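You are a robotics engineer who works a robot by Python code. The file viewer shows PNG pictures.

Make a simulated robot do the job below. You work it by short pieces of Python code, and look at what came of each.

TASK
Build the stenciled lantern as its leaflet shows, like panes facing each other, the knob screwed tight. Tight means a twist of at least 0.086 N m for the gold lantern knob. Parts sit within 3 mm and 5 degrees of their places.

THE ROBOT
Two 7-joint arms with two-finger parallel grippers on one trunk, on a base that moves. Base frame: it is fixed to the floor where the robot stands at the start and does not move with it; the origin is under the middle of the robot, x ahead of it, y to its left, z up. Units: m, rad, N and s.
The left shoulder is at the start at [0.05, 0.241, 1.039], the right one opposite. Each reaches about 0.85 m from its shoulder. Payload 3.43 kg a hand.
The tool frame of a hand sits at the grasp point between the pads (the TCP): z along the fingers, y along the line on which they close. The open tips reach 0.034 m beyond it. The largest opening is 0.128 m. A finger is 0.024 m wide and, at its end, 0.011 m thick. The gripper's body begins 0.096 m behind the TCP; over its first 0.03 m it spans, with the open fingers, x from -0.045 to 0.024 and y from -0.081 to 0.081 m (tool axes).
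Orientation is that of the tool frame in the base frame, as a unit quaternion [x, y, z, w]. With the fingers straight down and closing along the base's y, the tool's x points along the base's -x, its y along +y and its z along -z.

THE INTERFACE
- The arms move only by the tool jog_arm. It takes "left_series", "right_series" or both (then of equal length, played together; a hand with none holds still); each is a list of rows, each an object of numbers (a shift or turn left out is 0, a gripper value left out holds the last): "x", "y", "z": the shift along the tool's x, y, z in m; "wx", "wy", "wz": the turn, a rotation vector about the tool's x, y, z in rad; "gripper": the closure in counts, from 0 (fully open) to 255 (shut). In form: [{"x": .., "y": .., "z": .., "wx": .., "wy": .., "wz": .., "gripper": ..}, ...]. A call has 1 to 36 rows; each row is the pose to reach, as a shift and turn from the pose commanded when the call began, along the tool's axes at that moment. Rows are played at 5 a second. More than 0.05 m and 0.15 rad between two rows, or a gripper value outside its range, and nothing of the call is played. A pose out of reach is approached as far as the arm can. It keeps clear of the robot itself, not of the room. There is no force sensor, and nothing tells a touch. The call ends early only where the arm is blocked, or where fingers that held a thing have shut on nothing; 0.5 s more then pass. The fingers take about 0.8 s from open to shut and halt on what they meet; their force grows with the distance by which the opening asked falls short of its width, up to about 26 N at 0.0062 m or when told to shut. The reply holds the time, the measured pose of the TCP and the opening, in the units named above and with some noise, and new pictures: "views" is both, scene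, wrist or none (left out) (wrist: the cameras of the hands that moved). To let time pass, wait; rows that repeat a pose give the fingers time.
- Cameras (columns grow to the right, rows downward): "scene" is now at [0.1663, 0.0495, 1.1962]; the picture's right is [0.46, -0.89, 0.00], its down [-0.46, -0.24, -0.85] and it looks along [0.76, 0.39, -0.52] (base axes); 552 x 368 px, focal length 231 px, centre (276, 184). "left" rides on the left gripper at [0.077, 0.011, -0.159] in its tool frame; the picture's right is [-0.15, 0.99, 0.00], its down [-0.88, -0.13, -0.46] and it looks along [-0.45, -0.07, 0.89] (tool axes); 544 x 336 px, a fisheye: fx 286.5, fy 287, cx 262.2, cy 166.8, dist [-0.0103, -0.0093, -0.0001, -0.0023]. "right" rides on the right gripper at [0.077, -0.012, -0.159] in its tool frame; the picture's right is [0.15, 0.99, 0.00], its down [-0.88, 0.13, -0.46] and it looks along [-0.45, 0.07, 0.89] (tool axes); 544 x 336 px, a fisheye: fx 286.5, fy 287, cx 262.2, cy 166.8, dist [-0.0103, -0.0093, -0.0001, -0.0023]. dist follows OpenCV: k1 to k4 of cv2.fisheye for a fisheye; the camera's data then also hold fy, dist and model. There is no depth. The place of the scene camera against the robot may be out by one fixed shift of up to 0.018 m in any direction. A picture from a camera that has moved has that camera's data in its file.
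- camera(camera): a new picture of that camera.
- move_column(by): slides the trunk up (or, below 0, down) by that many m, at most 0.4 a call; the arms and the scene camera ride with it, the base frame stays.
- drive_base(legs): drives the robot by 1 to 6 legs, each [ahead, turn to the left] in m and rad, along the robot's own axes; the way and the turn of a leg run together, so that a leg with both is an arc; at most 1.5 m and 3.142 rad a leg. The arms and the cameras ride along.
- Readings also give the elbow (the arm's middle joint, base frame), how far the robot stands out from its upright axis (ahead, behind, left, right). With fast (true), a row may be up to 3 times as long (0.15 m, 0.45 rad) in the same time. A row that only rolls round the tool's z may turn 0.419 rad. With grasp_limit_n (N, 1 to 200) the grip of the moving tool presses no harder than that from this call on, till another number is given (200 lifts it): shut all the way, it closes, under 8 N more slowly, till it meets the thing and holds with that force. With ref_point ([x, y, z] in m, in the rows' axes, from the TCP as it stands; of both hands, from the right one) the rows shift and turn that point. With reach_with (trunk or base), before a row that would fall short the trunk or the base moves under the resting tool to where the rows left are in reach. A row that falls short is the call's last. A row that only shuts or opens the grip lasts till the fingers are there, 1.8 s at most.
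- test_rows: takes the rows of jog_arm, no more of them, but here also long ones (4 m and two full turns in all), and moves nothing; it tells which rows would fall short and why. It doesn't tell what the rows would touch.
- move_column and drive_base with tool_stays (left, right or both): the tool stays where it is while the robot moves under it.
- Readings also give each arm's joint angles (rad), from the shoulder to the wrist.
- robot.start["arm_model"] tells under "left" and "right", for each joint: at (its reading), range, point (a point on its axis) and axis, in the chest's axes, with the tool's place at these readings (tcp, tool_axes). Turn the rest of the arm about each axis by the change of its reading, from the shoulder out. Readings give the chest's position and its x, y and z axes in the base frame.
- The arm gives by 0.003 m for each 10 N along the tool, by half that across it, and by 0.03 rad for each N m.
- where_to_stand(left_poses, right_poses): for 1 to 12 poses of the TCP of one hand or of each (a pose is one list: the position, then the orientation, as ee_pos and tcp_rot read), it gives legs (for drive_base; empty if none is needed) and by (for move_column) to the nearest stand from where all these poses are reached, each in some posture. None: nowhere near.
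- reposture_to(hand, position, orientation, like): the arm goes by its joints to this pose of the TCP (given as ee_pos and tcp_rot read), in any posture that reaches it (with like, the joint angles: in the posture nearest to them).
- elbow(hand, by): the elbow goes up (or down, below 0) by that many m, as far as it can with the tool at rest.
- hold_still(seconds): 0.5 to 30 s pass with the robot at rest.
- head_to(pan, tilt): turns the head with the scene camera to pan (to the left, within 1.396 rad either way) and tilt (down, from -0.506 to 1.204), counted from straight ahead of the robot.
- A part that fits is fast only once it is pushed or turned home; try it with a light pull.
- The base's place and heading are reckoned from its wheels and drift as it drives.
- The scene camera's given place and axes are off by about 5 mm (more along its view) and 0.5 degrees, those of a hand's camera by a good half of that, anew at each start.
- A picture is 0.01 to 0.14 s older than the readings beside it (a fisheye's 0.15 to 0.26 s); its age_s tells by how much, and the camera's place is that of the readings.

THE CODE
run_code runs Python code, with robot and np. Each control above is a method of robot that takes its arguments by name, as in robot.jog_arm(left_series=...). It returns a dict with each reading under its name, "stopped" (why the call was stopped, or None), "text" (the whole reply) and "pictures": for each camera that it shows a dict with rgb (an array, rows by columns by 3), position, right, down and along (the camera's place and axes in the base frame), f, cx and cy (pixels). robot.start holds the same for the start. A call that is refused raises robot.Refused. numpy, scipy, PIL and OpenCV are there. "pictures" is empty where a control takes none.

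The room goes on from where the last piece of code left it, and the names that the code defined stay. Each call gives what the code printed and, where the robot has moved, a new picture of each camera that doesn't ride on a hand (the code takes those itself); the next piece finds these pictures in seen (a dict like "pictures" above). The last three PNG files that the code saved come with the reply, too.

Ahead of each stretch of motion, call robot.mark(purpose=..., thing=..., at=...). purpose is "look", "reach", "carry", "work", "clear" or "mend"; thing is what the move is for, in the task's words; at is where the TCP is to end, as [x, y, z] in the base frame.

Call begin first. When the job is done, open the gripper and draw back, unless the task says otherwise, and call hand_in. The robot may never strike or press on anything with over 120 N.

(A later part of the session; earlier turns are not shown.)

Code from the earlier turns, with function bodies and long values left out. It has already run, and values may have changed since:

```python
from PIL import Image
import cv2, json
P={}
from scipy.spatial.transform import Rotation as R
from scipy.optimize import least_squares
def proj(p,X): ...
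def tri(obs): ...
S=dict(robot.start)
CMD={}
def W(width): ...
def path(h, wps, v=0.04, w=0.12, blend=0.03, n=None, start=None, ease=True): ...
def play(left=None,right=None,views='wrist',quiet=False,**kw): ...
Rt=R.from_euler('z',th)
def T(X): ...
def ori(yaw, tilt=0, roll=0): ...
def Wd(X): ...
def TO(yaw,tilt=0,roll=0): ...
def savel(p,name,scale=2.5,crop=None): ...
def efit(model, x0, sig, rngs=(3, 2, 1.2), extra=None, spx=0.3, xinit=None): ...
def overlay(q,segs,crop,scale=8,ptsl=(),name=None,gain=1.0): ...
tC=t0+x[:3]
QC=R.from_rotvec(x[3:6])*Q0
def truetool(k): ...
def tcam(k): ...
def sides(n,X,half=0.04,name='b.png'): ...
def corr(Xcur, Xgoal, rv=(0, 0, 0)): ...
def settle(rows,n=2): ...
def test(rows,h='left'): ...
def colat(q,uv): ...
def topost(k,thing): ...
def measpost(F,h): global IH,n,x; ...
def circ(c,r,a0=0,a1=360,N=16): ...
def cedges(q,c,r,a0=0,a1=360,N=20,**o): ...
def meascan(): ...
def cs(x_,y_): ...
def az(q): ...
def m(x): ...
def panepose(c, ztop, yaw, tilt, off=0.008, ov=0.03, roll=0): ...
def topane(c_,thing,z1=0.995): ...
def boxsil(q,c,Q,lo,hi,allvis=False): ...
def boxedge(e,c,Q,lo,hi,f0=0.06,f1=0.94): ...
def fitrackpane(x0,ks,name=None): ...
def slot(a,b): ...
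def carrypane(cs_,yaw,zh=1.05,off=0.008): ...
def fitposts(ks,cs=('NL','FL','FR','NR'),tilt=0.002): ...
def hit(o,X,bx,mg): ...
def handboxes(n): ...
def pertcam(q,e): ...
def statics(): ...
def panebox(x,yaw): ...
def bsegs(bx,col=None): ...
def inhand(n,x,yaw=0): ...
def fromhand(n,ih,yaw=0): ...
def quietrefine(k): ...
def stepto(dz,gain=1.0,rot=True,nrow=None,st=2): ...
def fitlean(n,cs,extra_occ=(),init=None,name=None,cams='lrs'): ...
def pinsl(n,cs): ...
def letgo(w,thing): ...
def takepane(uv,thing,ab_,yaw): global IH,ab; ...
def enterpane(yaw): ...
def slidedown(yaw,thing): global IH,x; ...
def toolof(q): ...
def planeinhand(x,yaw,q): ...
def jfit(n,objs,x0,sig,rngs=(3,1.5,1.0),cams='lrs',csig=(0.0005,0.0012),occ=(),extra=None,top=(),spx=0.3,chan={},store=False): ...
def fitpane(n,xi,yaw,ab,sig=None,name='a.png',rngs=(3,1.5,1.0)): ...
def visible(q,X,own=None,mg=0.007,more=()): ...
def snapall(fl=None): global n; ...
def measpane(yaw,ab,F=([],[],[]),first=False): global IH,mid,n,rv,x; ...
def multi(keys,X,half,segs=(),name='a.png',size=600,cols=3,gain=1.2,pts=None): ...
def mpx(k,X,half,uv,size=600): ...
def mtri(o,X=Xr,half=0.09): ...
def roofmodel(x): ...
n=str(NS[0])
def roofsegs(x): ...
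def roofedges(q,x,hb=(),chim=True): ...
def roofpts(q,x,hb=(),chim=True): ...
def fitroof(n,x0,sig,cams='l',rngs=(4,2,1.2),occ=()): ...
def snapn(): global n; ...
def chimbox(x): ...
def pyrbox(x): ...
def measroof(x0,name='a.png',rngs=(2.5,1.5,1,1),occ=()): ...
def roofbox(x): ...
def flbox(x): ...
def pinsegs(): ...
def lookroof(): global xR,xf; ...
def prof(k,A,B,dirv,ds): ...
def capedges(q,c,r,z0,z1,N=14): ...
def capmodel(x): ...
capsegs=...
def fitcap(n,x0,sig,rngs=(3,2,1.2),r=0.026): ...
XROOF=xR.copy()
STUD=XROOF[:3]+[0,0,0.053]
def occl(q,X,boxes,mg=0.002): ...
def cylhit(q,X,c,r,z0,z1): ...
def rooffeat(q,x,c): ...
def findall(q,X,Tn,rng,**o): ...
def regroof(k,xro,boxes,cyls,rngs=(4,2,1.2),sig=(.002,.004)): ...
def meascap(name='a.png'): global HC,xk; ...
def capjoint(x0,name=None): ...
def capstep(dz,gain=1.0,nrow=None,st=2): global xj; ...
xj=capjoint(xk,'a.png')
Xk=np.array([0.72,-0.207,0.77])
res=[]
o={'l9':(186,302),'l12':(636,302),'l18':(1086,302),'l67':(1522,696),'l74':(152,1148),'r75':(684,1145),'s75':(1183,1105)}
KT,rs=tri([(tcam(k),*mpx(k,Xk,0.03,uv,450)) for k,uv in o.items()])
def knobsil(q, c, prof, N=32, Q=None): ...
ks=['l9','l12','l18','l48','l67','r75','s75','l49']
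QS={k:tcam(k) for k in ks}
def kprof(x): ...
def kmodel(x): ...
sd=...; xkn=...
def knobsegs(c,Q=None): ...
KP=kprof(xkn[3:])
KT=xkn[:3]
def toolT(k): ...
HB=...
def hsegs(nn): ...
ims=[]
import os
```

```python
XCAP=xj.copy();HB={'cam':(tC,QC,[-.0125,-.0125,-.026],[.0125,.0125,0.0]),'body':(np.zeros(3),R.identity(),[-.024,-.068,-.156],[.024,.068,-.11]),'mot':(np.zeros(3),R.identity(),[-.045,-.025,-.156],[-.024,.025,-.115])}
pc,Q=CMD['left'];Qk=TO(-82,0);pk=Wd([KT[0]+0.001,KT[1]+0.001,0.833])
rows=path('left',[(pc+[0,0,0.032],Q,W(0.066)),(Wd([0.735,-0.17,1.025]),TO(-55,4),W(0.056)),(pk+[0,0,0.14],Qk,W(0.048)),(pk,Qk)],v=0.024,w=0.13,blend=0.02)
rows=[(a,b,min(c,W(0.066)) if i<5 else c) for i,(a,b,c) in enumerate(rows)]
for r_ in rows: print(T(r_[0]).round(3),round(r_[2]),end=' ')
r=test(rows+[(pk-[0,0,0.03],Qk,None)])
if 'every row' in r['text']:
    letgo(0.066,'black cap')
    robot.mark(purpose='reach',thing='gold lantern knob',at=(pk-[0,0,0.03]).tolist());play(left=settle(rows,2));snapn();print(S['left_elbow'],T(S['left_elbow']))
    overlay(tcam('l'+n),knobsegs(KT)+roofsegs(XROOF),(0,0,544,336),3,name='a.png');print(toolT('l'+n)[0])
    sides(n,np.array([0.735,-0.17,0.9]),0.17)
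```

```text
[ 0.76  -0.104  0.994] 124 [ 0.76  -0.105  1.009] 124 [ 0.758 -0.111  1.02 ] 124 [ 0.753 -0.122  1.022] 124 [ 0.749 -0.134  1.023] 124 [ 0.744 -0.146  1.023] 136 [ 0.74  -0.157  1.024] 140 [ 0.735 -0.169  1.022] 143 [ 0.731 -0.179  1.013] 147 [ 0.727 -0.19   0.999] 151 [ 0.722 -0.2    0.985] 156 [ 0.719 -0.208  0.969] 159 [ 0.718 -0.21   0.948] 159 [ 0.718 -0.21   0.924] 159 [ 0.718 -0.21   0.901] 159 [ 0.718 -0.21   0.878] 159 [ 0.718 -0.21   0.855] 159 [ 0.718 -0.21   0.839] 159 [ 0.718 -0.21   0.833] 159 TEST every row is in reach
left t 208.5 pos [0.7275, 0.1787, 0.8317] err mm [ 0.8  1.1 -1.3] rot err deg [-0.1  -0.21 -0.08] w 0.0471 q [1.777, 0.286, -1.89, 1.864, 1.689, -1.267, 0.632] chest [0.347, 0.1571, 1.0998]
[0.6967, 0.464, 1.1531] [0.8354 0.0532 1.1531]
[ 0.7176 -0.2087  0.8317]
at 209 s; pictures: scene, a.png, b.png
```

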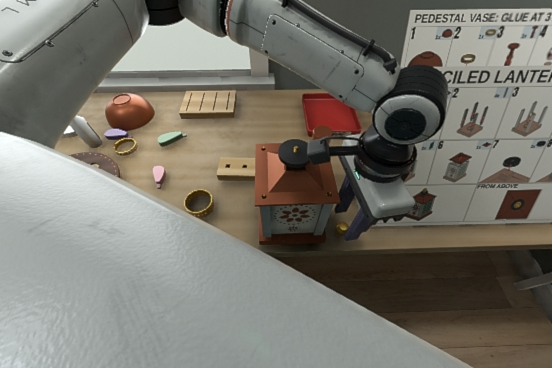

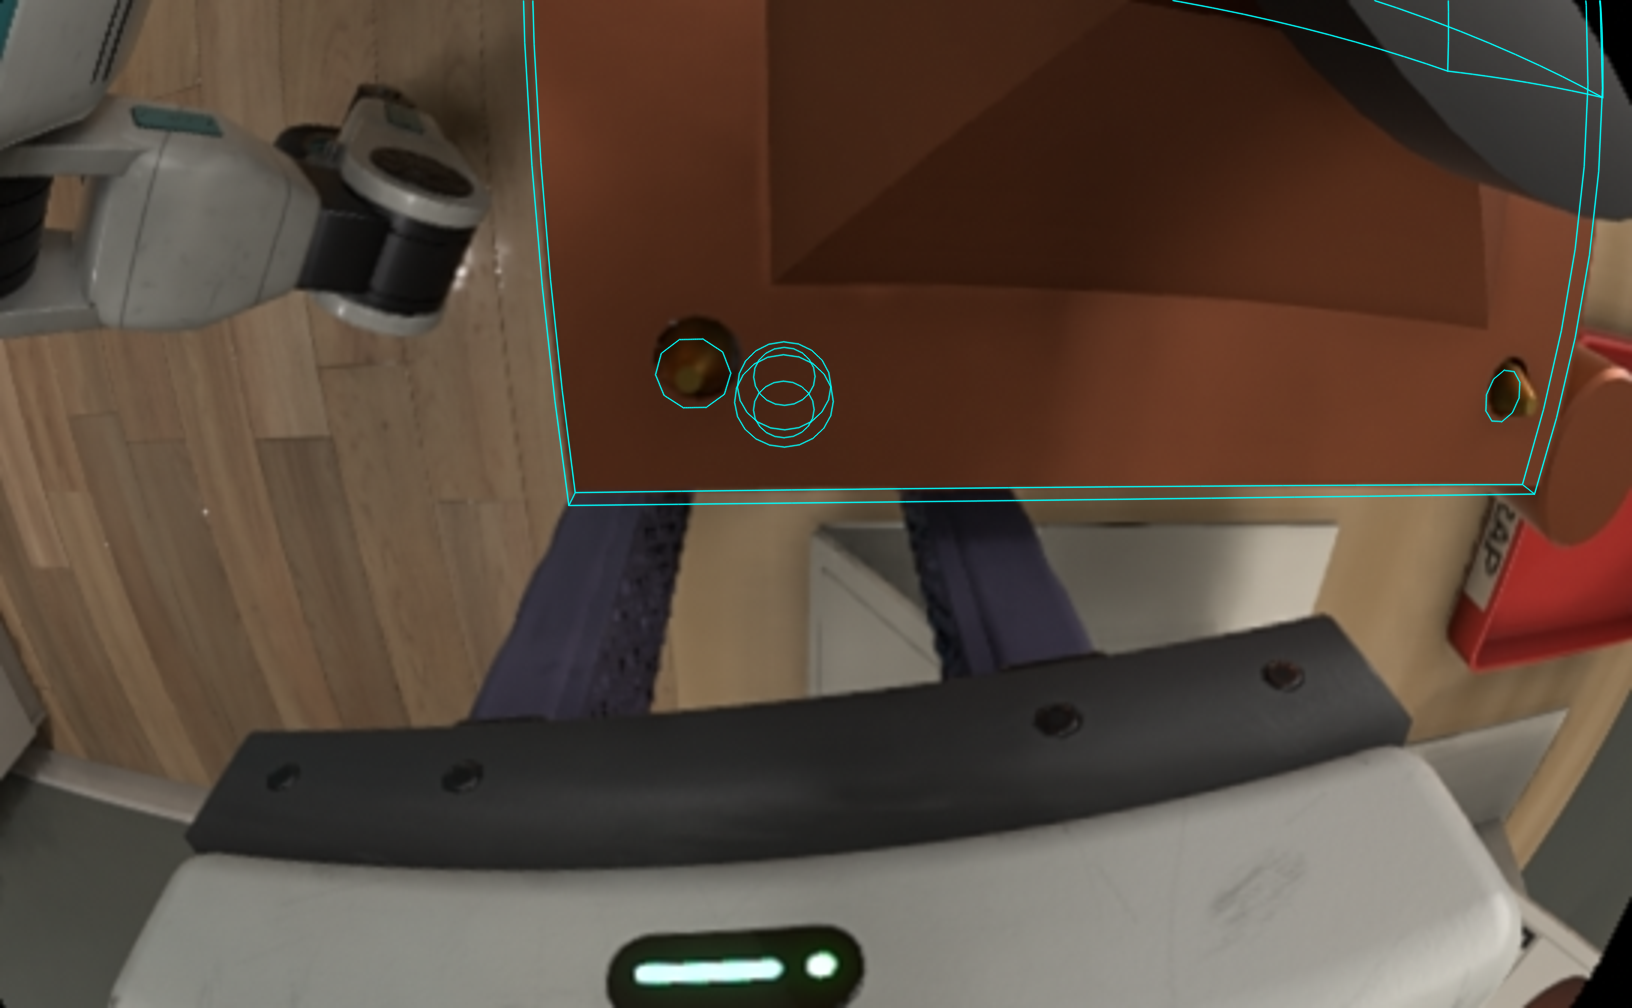

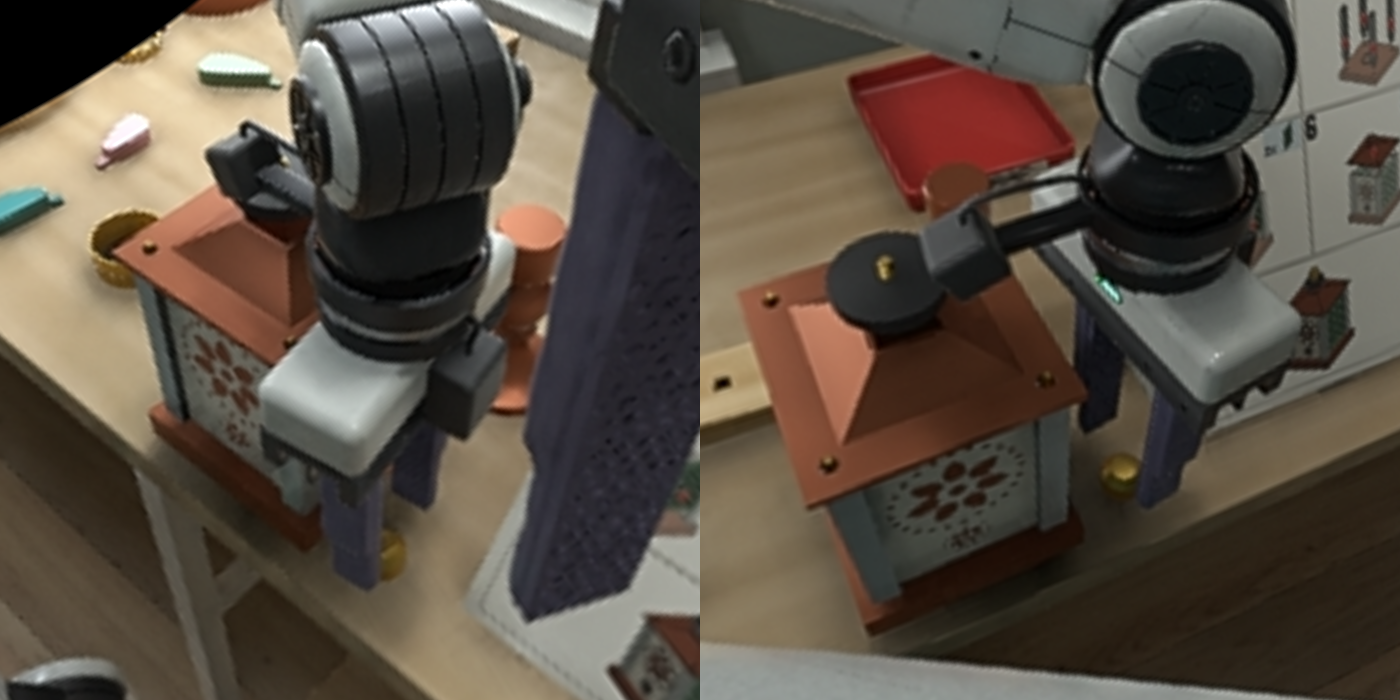

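```python
def hb2(nn):
    p,Q=toolT('l'+nn);return handboxes(nn)[:4]+[(p+Q.apply(b[0]),Q*b[1],b[2],b[3]) for b in HB.values()]+handboxes(nn)[5:]
capcyl=(XCAP,0.029,XCAP[2]-.008,XCAP[2])
pts,e=regroof('l'+n,XROOF,[],[capcyl],rngs=(6,3,1.5),sig=(.002,.002));print((e*1e3).round(1))
for c in 'rs':
    _,e=regroof(c+n,XROOF,hb2(n),[capcyl],rngs=(1.5,1),sig=(.0005,.001));print((e*1e3).round(1))
p,Q=toolT('l'+n);tipT=p+Q.apply([0,0,.034]);print('tip-knobtop',((tipT-KT)*1e3).round(1),np.degrees((Q*ori(-82).inv()).as_rotvec()).round(2))
overlay(tcam('l'+n),knobsegs(KT)+roofsegs(XROOF)+capsegs(np.r_[XCAP,0,0,0]),(140,0,544,220),3,[pts],name='a.png')
multi(['r'+n,'s'+n],KT+[0,0,.015],0.06,knobsegs(KT)+sum([bsegs(b,(255,255,0)) for b in handboxes(n)[0:4:2]],[]),name='b.png',cols=2,size=800,gain=1.5)
```

```text
[-0.6 -1.5 -0.1 -0.   0.4  1.1]
[ 0.1 -0.1 -0.1 -0.3 -0.1 -0.2]
[ 0.2 -0.2  0.  -0.3 -0.2 -0.2]
tip-knobtop [ 0.1  0.6 14.1] [-0.08 -0.05 -0.19]
at 209 s; pictures: a.png, b.png
```

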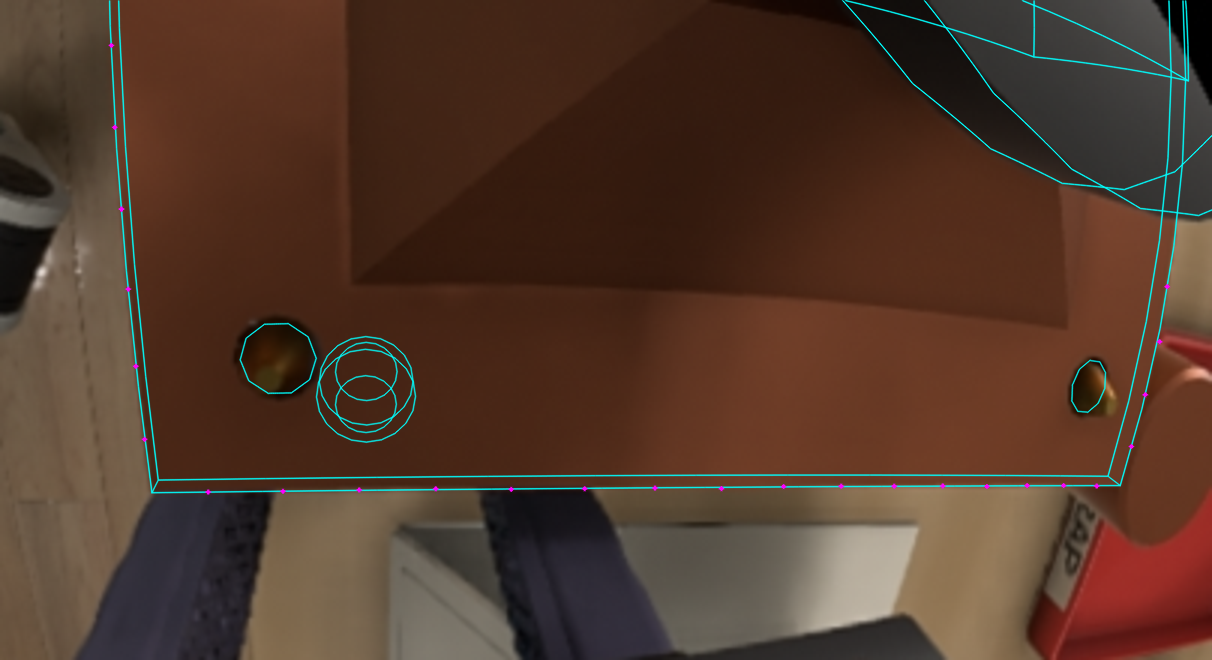

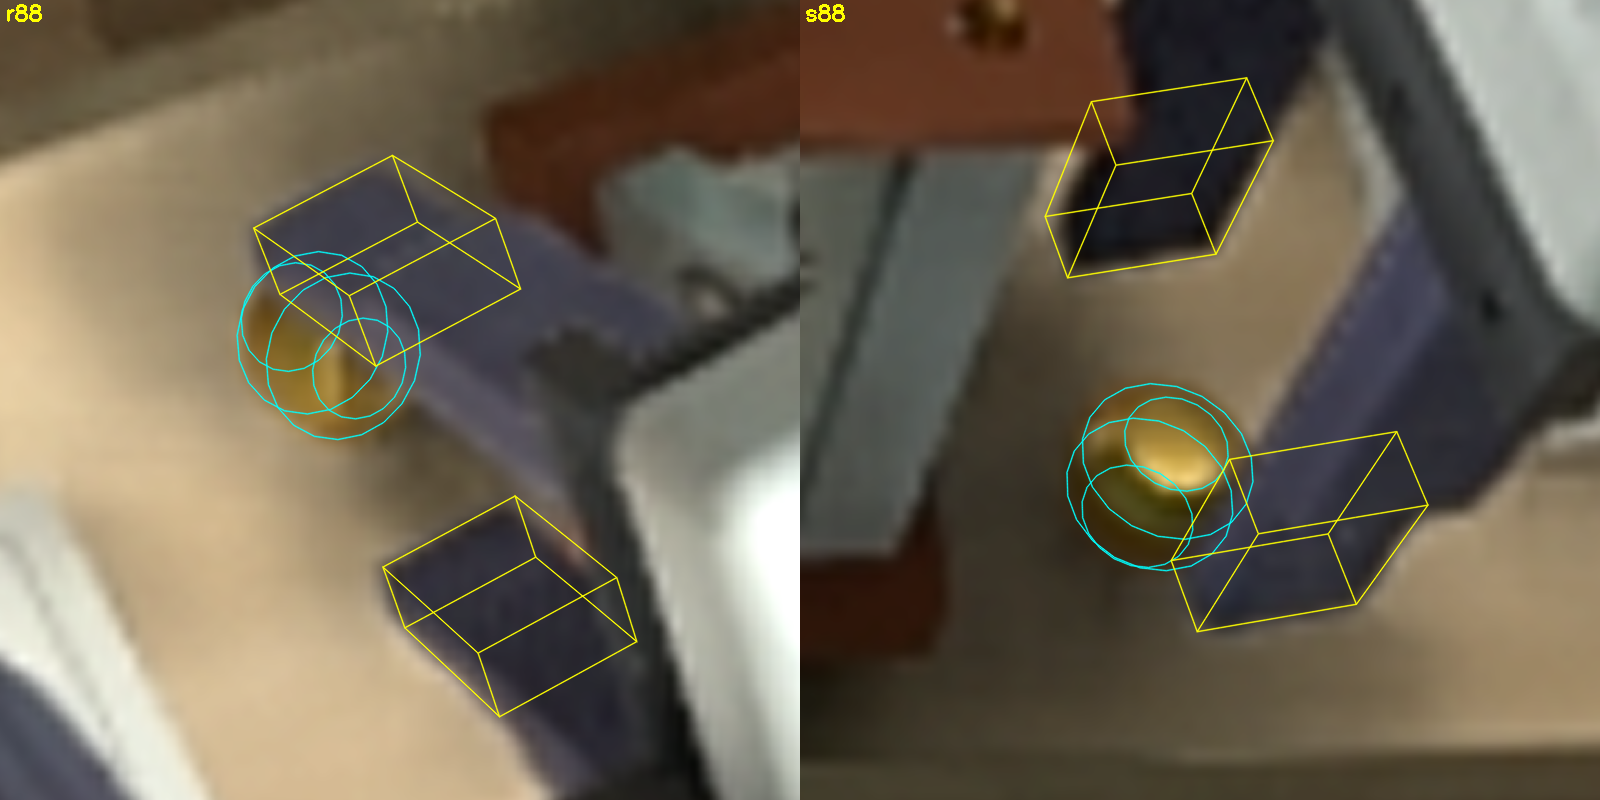

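```python
pc,Q=CMD['left'];pg=pc+Wd([0,-0.0005,-0.0305])
rows=path('left',[(pg,Q,W(0.036))],v=0.009);play(left=settle(rows,1)+[(pg,Q,255)],grasp_limit_n=16);snapn()
pts,e=regroof('l'+n,XROOF,[],[capcyl],rngs=(9,4,1.5),sig=(.002,.002));print((e*1e3).round(1))
for c in 'rs':
    _,e=regroof(c+n,XROOF,hb2(n),[capcyl],rngs=(1.5,1),sig=(.0005,.001));print((e*1e3).round(1))
p,Q=toolT('l'+n);tipT=p+Q.apply([0,0,.034]);print('tip-knobtop',((tipT-KT)*1e3).round(1),np.degrees((Q*ori(-82).inv()).as_rotvec()).round(2))
IH=inhand(n,np.r_[KT,0,0,0],0);print(IH[0])
sides(n,np.array([0.735,-0.17,0.88]),0.15,'a.png')
multi(['r'+n,'s'+n],KT+[0,0,.0],0.05,knobsegs(KT)+sum([bsegs(b,(255,255,0)) for b in handboxes(n)[0:4:2]],[]),name='b.png',cols=2,size=700,gain=1.5)
```

```text
left t 210.9 pos [0.7276, 0.1766, 0.8012] err mm [ 0.6 -0.5 -1.3] rot err deg [ 0.15  0.05 -0.23] w 0.0256 q [1.721, 0.267, -1.927, 1.843, 1.628, -1.23, 0.644] chest [0.347, 0.157, 1.0998]
[-1.5  0.2  0.4 -0.3 -0.1 -1.1]
[-0.   0.   0.   0.1  0.   0.1]
[ 0.2 -0.  -0.  -0.   0.1  0.2]
tip-knobtop [ -1.3  -0.4 -15.5] [ 0.08 -0.02 -0.29]
[0.0003 0.0013 0.0185]
at 211 s; pictures: scene, a.png, b.png
```

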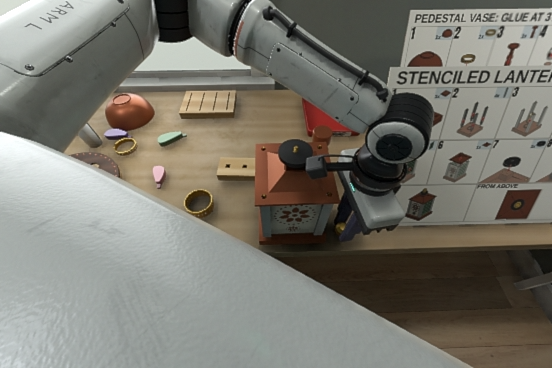

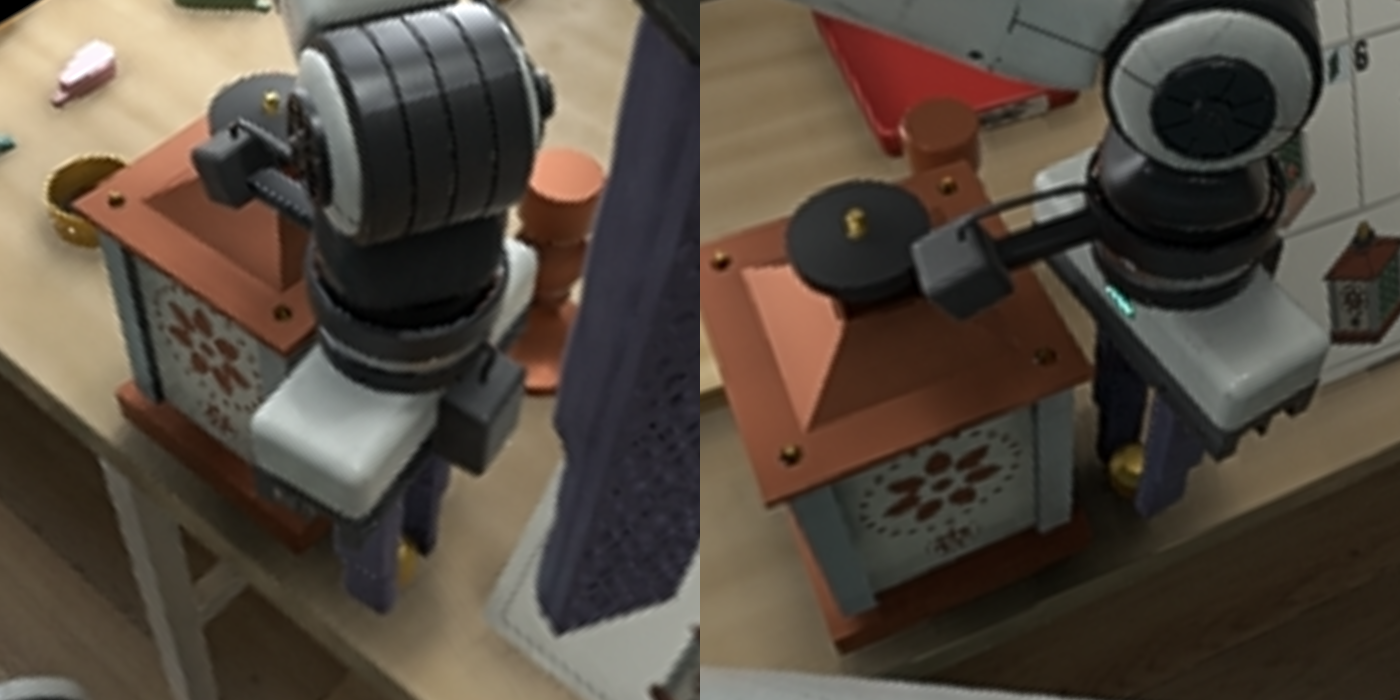

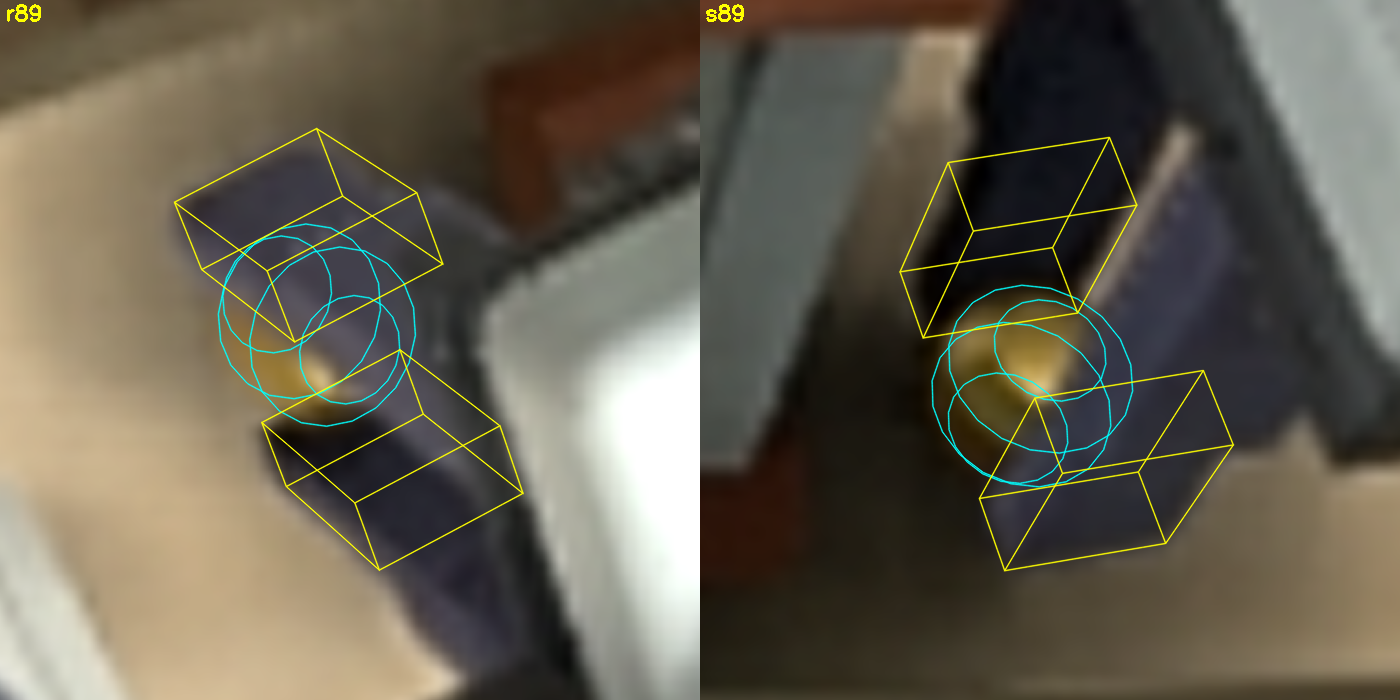

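```python
IH=(np.array([0.0003,0,0.0185]),IH[1]);KH=0.026
pc,Q=CMD['left'];YK=52;Qs=TO(YK,0);ph=Wd(STUD+[0.0022,0.0015,KH+0.0185+0.008])
rows=path('left',[(pc+Wd([0,-0.002,0.07]),Q),(pc+Wd([0,-0.003,0.17]),TO(-45)),(Wd([0.735,-0.17,1.035]),TO(5)),(ph+Wd([-0.004,-0.008,0.012]),TO(42)),(ph,Qs)],v=0.022,w=0.135,blend=0.015)
for r_ in rows: print(T(r_[0]).round(3),end=' ')
print(len(rows));r=test(rows)
def rollrows(deg,dz=0,step=0.36):
    a=np.radians(deg);N=int(np.ceil(abs(a)/step))+1;v=np.ones(N);v[0]=v[-1]=0.5;f=np.cumsum(v)/v.sum();return [dict(z=float(dz*k),wz=float(a*k)) for k in f]
```

```text
[ 0.718 -0.211  0.808] [ 0.718 -0.211  0.824] [ 0.718 -0.212  0.845] [ 0.718 -0.212  0.867] [ 0.718 -0.213  0.887] [ 0.718 -0.213  0.908] [ 0.718 -0.213  0.928] [ 0.718 -0.213  0.949] [ 0.718 -0.212  0.968] [ 0.72  -0.208  0.98 ] [ 0.723 -0.201  0.99 ] [ 0.725 -0.195  0.999] [ 0.728 -0.188  1.009] [ 0.73  -0.182  1.018] [ 0.733 -0.175  1.028] [ 0.736 -0.167  1.034] [ 0.741 -0.156  1.034] [ 0.745 -0.144  1.034] [ 0.75  -0.132  1.033] [ 0.755 -0.12   1.032] [ 0.759 -0.111  1.028] [ 0.761 -0.106  1.022] [ 0.762 -0.105  1.02 ] 23
TEST every row is in reach
at 211 s; pictures: scene
```

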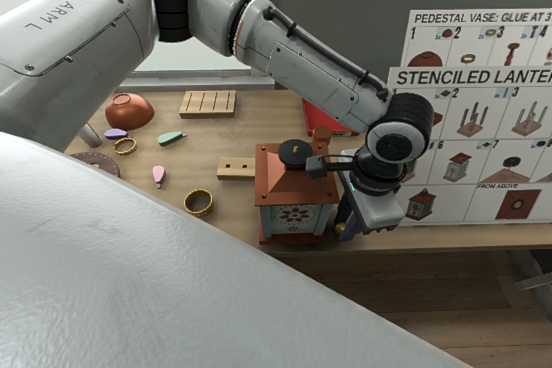

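```python
robot.mark(purpose='carry',thing='gold lantern knob',at=(ph-[0,0,0.009]).tolist());play(left=settle(rows,2));snapn()
print(S["left joints allow a turn about the tool's z of"])
def regall(l_rng=(5,2,1.2),verbose=True):
    pts={}
    for c in 'lrs':
        pts[c+n],e=regroof(c+n,XROOF,handboxes(n)[:4] if c=='l' else hb2(n),[capcyl],rngs=l_rng if c=='l' else (1.5,1),sig=(.002,.004) if c=='l' else (.001,.002))
        if verbose: print(c,(e*1e3).round(1),end=' ')
    return pts
pts=regall();x0=fromhand(n,IH,0);print('\n',((x0[:3]-[0,0,KH]-STUD)*1e3).round(1))
multi([c+n for c in 'lrs'],STUD-[0,0,.015],0.09,knobsegs(x0[:3])+capsegs(np.r_[XCAP,0,0,0])+roofsegs(XROOF),name='a.png',pts=pts,gain=1.3)
multi([c+n for c in 'lrs'],STUD+[0,0,.008],0.035,[],name='b.png',gain=1.6)
```

```text
left t 216.0 pos [0.7131, 0.2911, 1.0209] err mm [1.1 0.6 0.9] rot err deg [-0.16  0.01  0.27] w 0.0256 q [2.395, 0.623, -1.993, 1.986, 2.211, -1.431, 2.618] chest [0.3458, 0.1575, 1.1005]
[5.76, -0.698]
l [-0.8 -2.1 -0.2  0.9  1.9 -1.9] r [ 0.1 -0.2 -0.2  0.3 -0.  -0.4] s [-0.  -0.1 -0.2  0.   0.2 -0. ] 
 [ 1.2 -0.7  8. ]
at 216 s; pictures: scene, a.png, b.png
```

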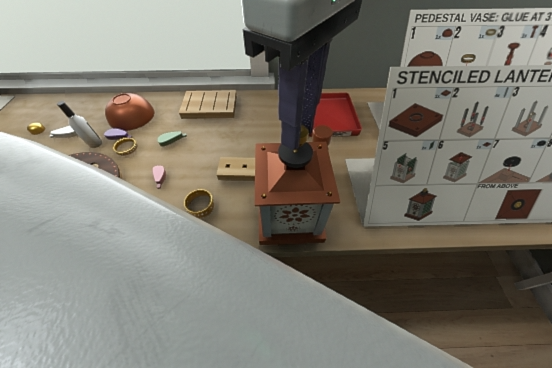

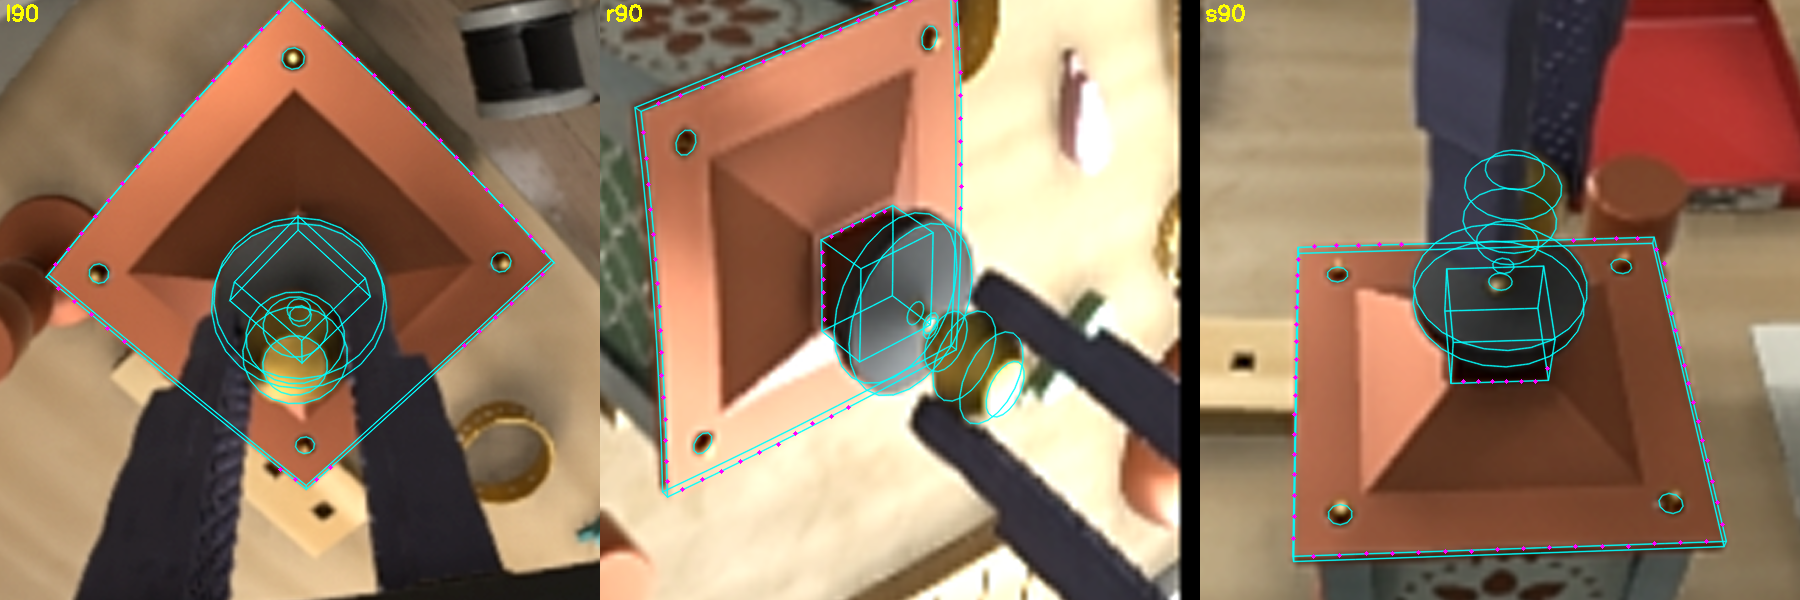

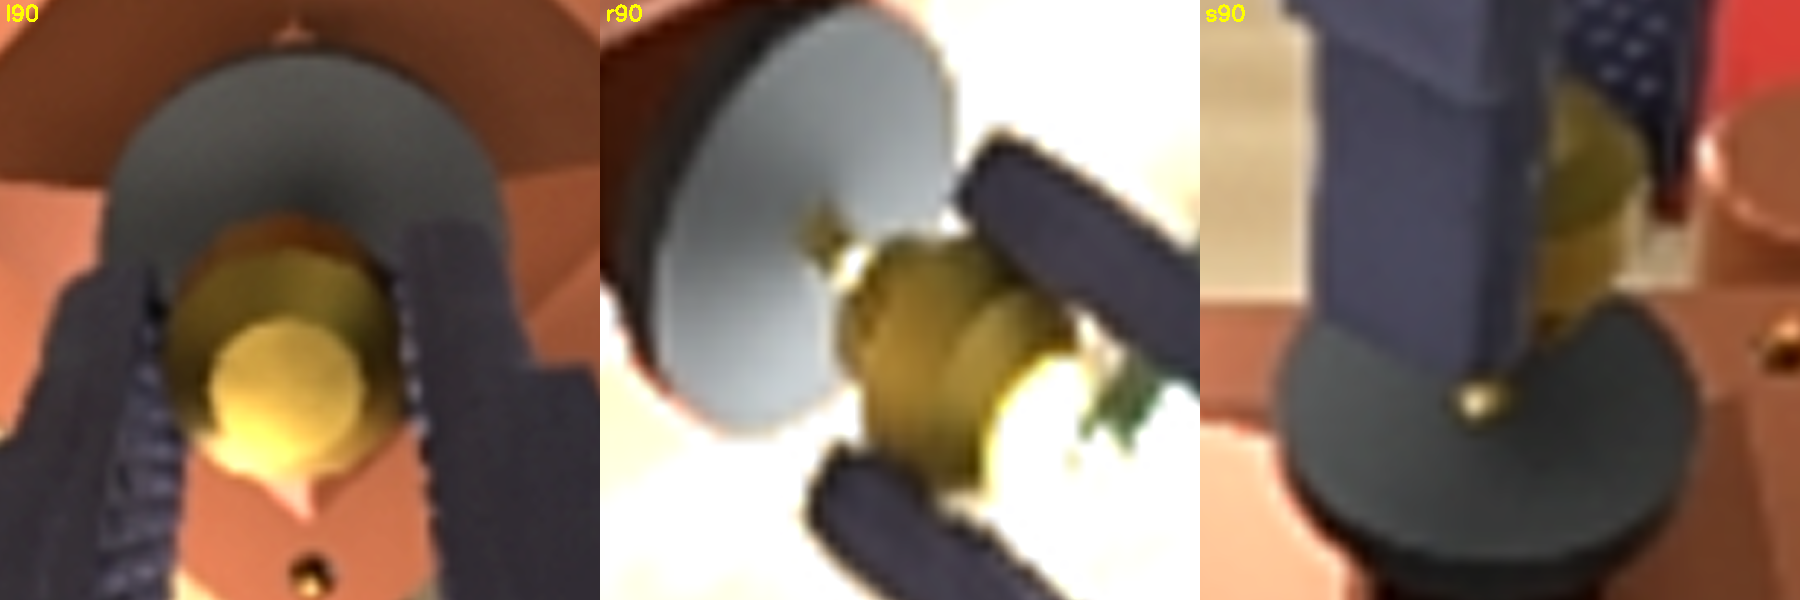

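```python
KP=[(0.0079,0),(0.013,-0.006),(0.013,-0.018),(0.008,-0.026)]
def fitknob(x0,sig=(.0015,.0015,.0015,.03,.03,1e-5),cams='lr',rngs=(2,1.5,1),name=None):
    hb=handboxes(n)[:4];qs={c:tcam(c+n) for c in cams};L={};Q0=R.from_rotvec(x0[3:6])
    for c,q in qs.items():
        X,Tn=knobsil(q,x0[:3],KP,N=48,Q=Q0);ok=np.ones(len(X),bool)
        for b in hb: ok&=~hit(q['position'],X,b,0.001)[0]
        X,Tn=X[ok],Tn[ok];d=q['position']-x0[:3];a0=np.arctan2(d[1],d[0])
        for (r_,z),a in((KP[0],a0+np.radians(np.arange(0,360,15))),(KP[1],a0+np.radians(np.arange(-50,51,12.5)))):
            U=np.c_[np.cos(a),np.sin(a),0*a];X2=x0[:3]+Q0.apply(r_*U+[0,0,z]);ok=occl(q,X2,hb,0.002)
            X=np.vstack([X,X2[ok]]);Tn=np.vstack([Tn,np.cross([0,0,1],U)[ok]])
        if len(X): L[c]=(Q0.inv().apply(X-x0[:3]),Tn)
    x=np.array(x0,float);sig=np.array(sig);XX=lambda x,c:x[:3]+R.from_rotvec(x[3:6]).apply(L[c][0])
    for rng in rngs:
        M={c:findall(qs[c],XX(x,c),L[c][1],rng,minc=3) for c in L};M={c:m for c,m in M.items() if len(m[0])}
        f=lambda x:np.concatenate([((proj(qs[c],XX(x,c)[M[c][0]])-M[c][1])*M[c][2]).sum(1)/(0.2 if c=='l' else 0.3) for c in M]+[(x-x0)/sig])
        r=least_squares(f,x,x_scale=sig,loss='soft_l1');x=r.x
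    sd=np.sqrt(np.diag(np.linalg.pinv(r.jac.T@r.jac)))
    if name: multi([c+n for c in 'lrs'],STUD+[0,0,.008],0.035,knobsegs(x[:3],R.from_rotvec(x[3:6]))+[(a,b,(255,255,0)) for a,b in capsegs(np.r_[XCAP,0,0,0])+circ(STUD,.003)],name=name,pts={c+n:M[c][1] for c in M},gain=1.4)
    return x,sd
def kbot(x): return x[:3]+R.from_rotvec(x[3:6]).apply([0,0,-KH])
x0=fromhand(n,IH,0);ax=R.from_rotvec(x0[3:]).apply([0,0,1]);x0[3:]=np.cross([0,0,1],ax);print(np.degrees(x0[3:]))
xK,sd=fitknob(x0,name='a.png');print('bottom-stud',((kbot(xK)-STUD)*1e3).round(2),'top',((xK[:3]-STUD)*1e3).round(2),np.degrees(xK[3:]).round(2),(sd*1e3).round(2))
print(inhand(n,xK,0)[0]*1e3)
xc2=capjoint(XCAP,'b.png')
```

```text
[ 0.0551  0.1024 -0.    ]
bottom-stud [ 1.23 -0.83  7.56] top [ 1.35 -0.73 33.56] [-0.23  0.26 -0.  ] [0.07 0.06 0.14 5.61 5.31 0.01]
[ 0.1983 -0.164  18.9309]
joint: underside - stud [ -0.27   0.28 -15.63] r [25.65 25.78 25.61] sd [0.09 0.07 0.16]
at 216 s; pictures: a.png, b.png
```

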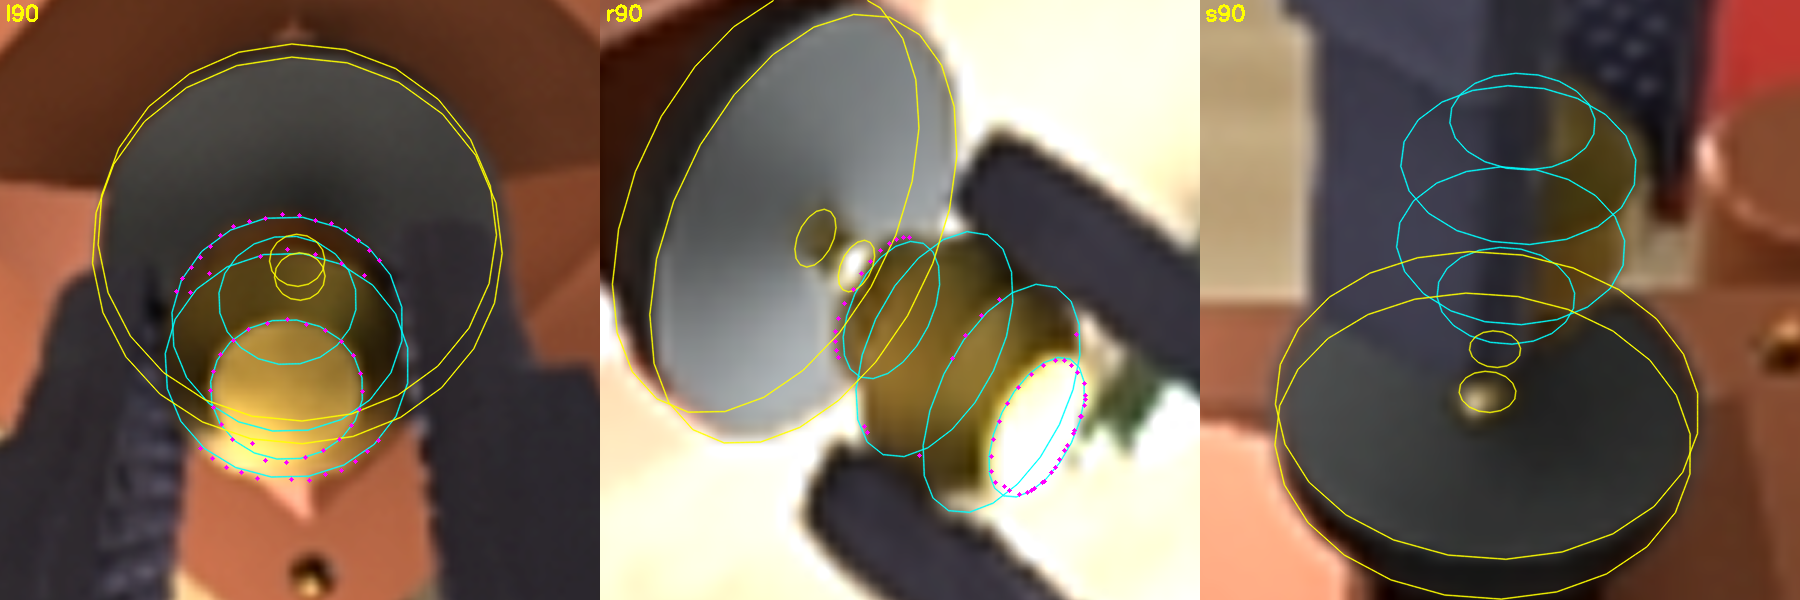

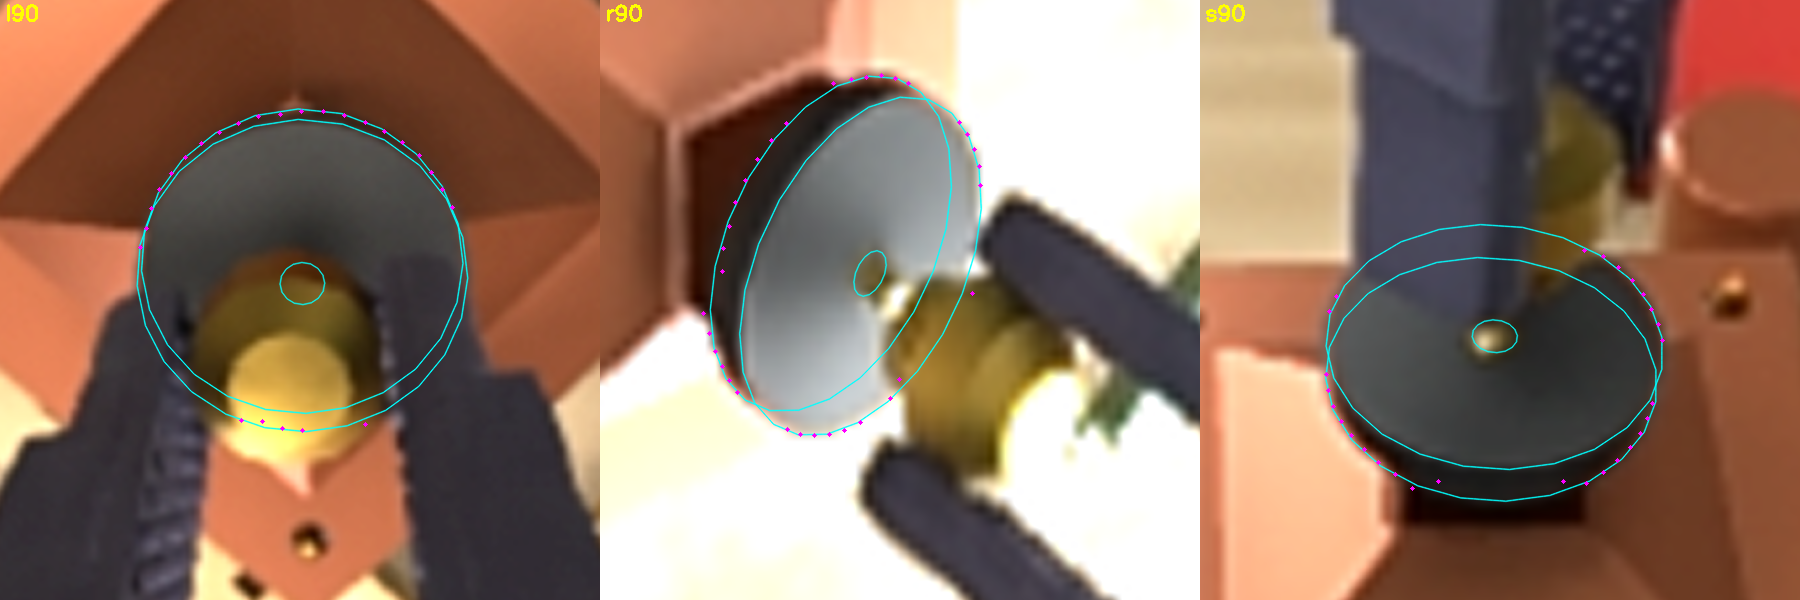

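```python
XCAP=xc2.copy();capcyl=(XCAP,0.029,XCAP[2]-.008,XCAP[2]);ST2=STUD+[0,0.0002,0]
IH=(np.array([0.0002,-0.0001,0.0189]),IH[1])
def lookknob(name='a.png'):
    global xK
    snapn();regall();x0=fromhand(n,IH,0);ax=R.from_rotvec(x0[3:]).apply([0,0,1]);x0[3:]=np.cross([0,0,1],ax)
    xK,sd=fitknob(x0,sig=(.001,.001,.001,.02,.02,1e-5),name=name)
    print('\nbottom-stud',((kbot(xK)-ST2)*1e3).round(2),'top',((xK[:3]-ST2)*1e3).round(2),'deg',np.degrees(xK[3:5]).round(2),'| by hand',((kbot(x0)-ST2)*1e3).round(2),'inhand',(inhand(n,xK,0)[0]*1e3).round(2),'true-cmd',((toolT('l'+n)[0]-T(CMD['left'][0]))*1e3).round(1))
def kstep(dz,gain=1.0,nrow=None,st=2):
    cur=np.r_[(kbot(xK)[:2]+xK[:2])/2,kbot(xK)[2]];g=np.r_[cur[:2]+gain*(ST2[:2]-cur[:2]),ST2[2]+dz]
    play(left=settle(path('left',[corr(cur,g)],v=0.004,n=nrow),st));lookknob()
kstep(0.0028)
```

```text
left t 217.1 pos [0.7102, 0.2912, 1.015] err mm [-0.2  0.5 -0.3] rot err deg [-0.16  0.01  0.11] w 0.0256 q [2.389, 0.627, -1.997, 2.004, 2.203, -1.419, 2.628] chest [0.3458, 0.1576, 1.1005]
l [-0.3 -3.5  1.3  0.3  1.5  3.4] r [-0.1 -0.1 -0.2  0.3 -0.  -0.2] s [ 0.   0.  -0.1 -0.2  0.  -0. ] 
bottom-stud [-0.96  0.14  2.78] top [-0.7   0.18 28.78] deg [-0.09  0.57] | by hand [-0.85  0.15  3.17] inhand [ 0.1  -0.17 19.28] true-cmd [-1.6 -1.9  0.3]
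at 217 s; pictures: scene, a.png
```

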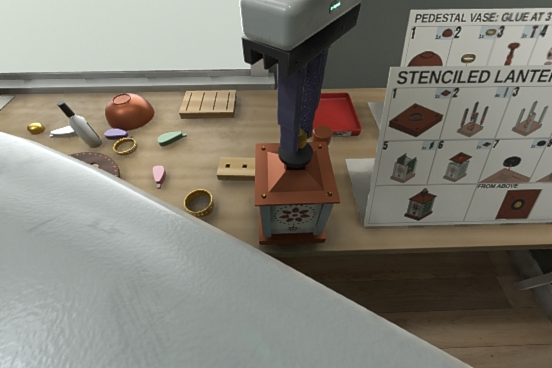

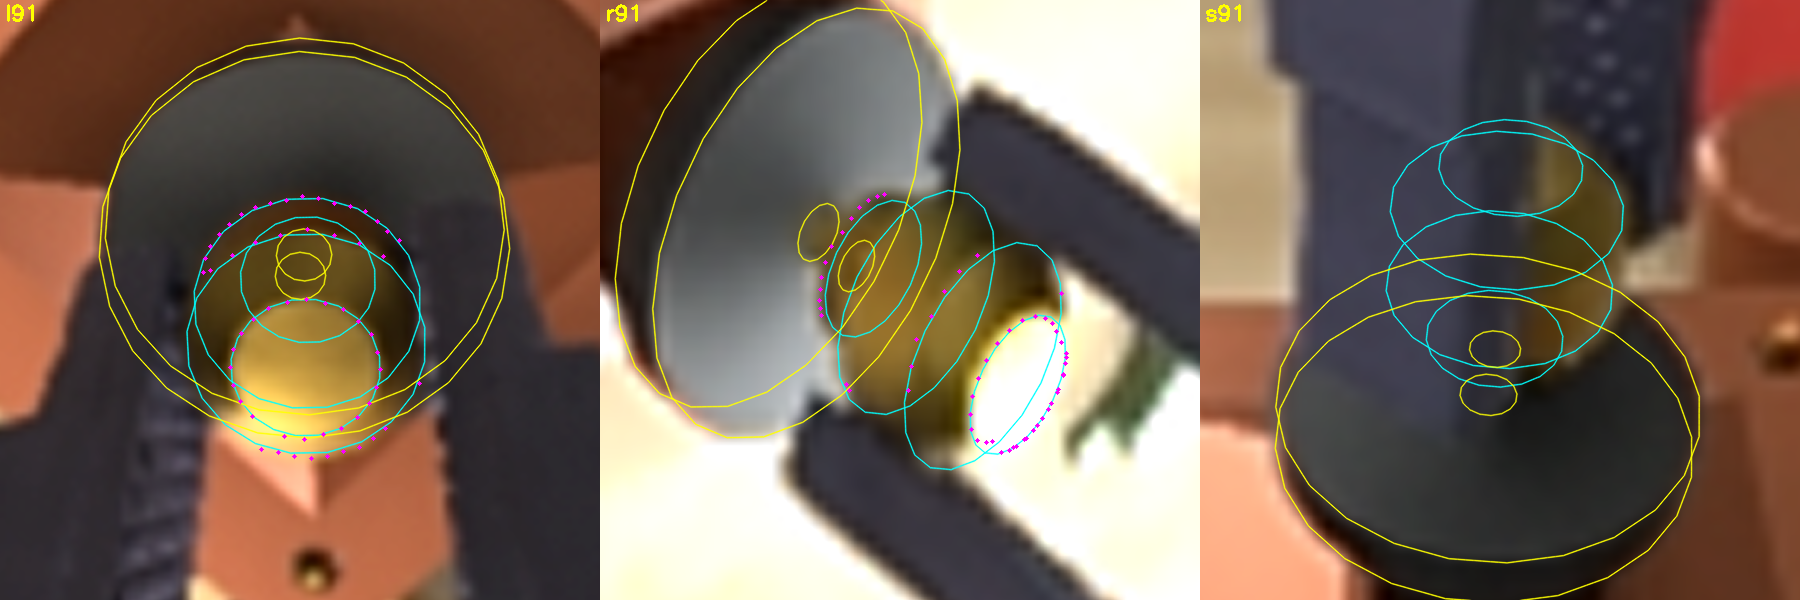

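```python
kstep(-0.0028,gain=0.75)
```

```text
left t 218.2 pos [0.7116, 0.2898, 1.0118] err mm [ 0.6 -1.1  2.1] rot err deg [-0.16  0.01  0.11] w 0.0256 q [2.382, 0.621, -1.998, 2.004, 2.196, -1.412, 2.63] chest [0.3455, 0.1575, 1.1005]
l [ 0.2 -1.4  0.1  0.6  0.   4.1] r [ 0.1  0.3  0.1  0.1 -0.4  0.5] s [-0.4  0.2  0.1 -0.1  0.1  1.3] 
bottom-stud [-1.49 -0.98  0.21] top [-1.13 -1.05 26.2 ] deg [0.16 0.8 ] | by hand [-1.04 -0.85 -0.18] inhand [ 0.4  -0.12 18.52] true-cmd [-2.5 -2.8  2.6]
at 218 s; pictures: scene, a.png
```

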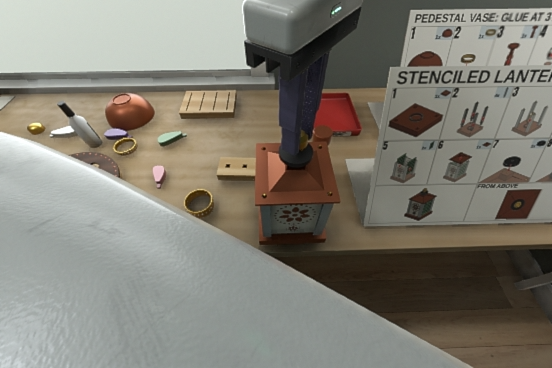

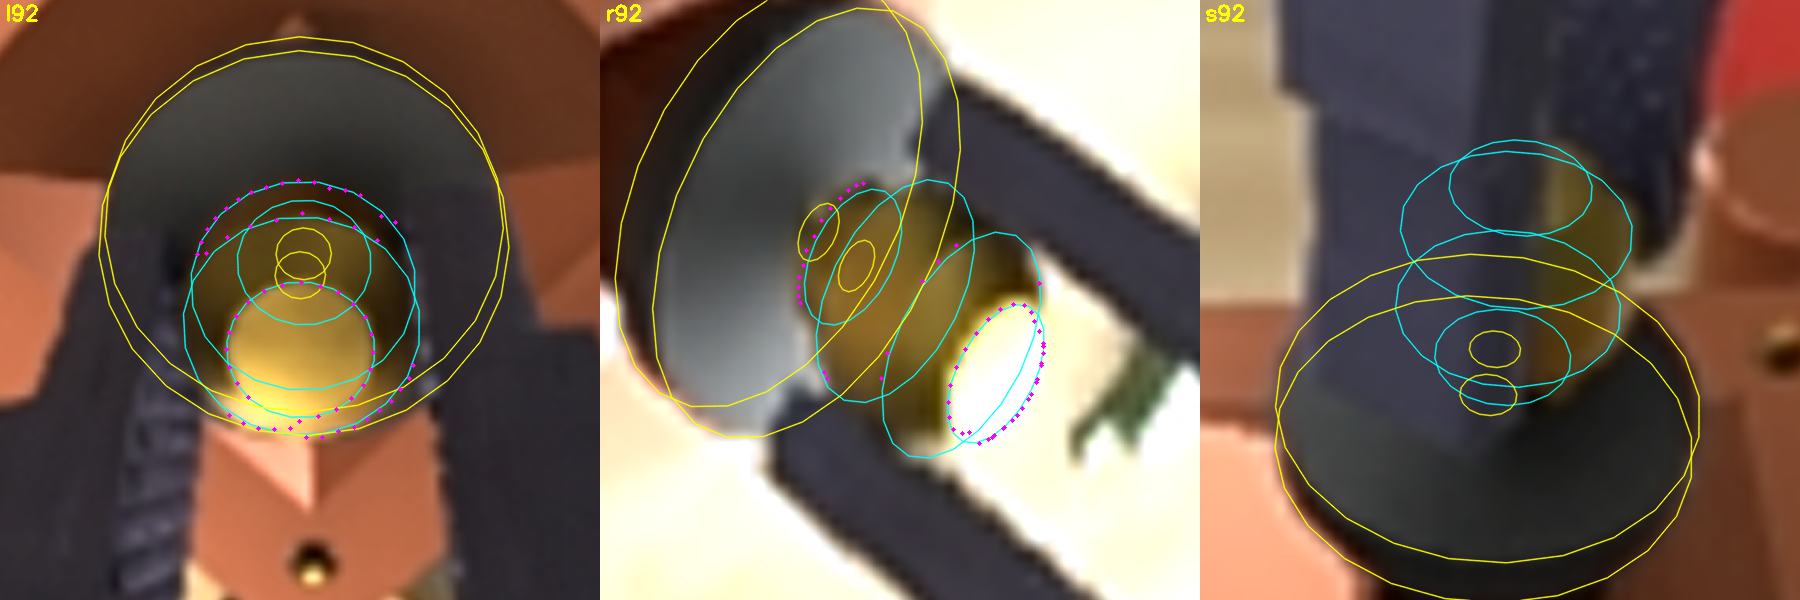

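```python
pc,Q=CMD['left'];pg=pc+Wd([0.0010,0.0007,0.0018])
play(left=[(pc+[0,0,0.0018],Q,None),(pg,Q,None),(pg,Q,None)]);lookknob()
```

```text
left t 219.0 pos [0.7108, 0.2928, 1.012] err mm [-0.7  0.8  0.5] rot err deg [-0.15  0.17  0.11] w 0.0256 q [2.382, 0.628, -1.998, 2.005, 2.196, -1.415, 2.628] chest [0.3459, 0.1576, 1.1004]
l [-1.3 -3.4  0.8  0.6  1.4  2.5] r [ 0.1 -0.1 -0.4 -0.1  0.  -0.2] s [ 0.4 -0.2 -0.1 -0.2 -0.2 -0.7] 
bottom-stud [-1.34 -0.92  1.18] top [-1.04 -1.02 27.17] deg [0.21 0.66] | by hand [-0.77 -0.6  -0.12] inhand [ 0.73 -0.07 17.61] true-cmd [-3.1 -3.3  0.8]
at 219 s; pictures: scene, a.png
```

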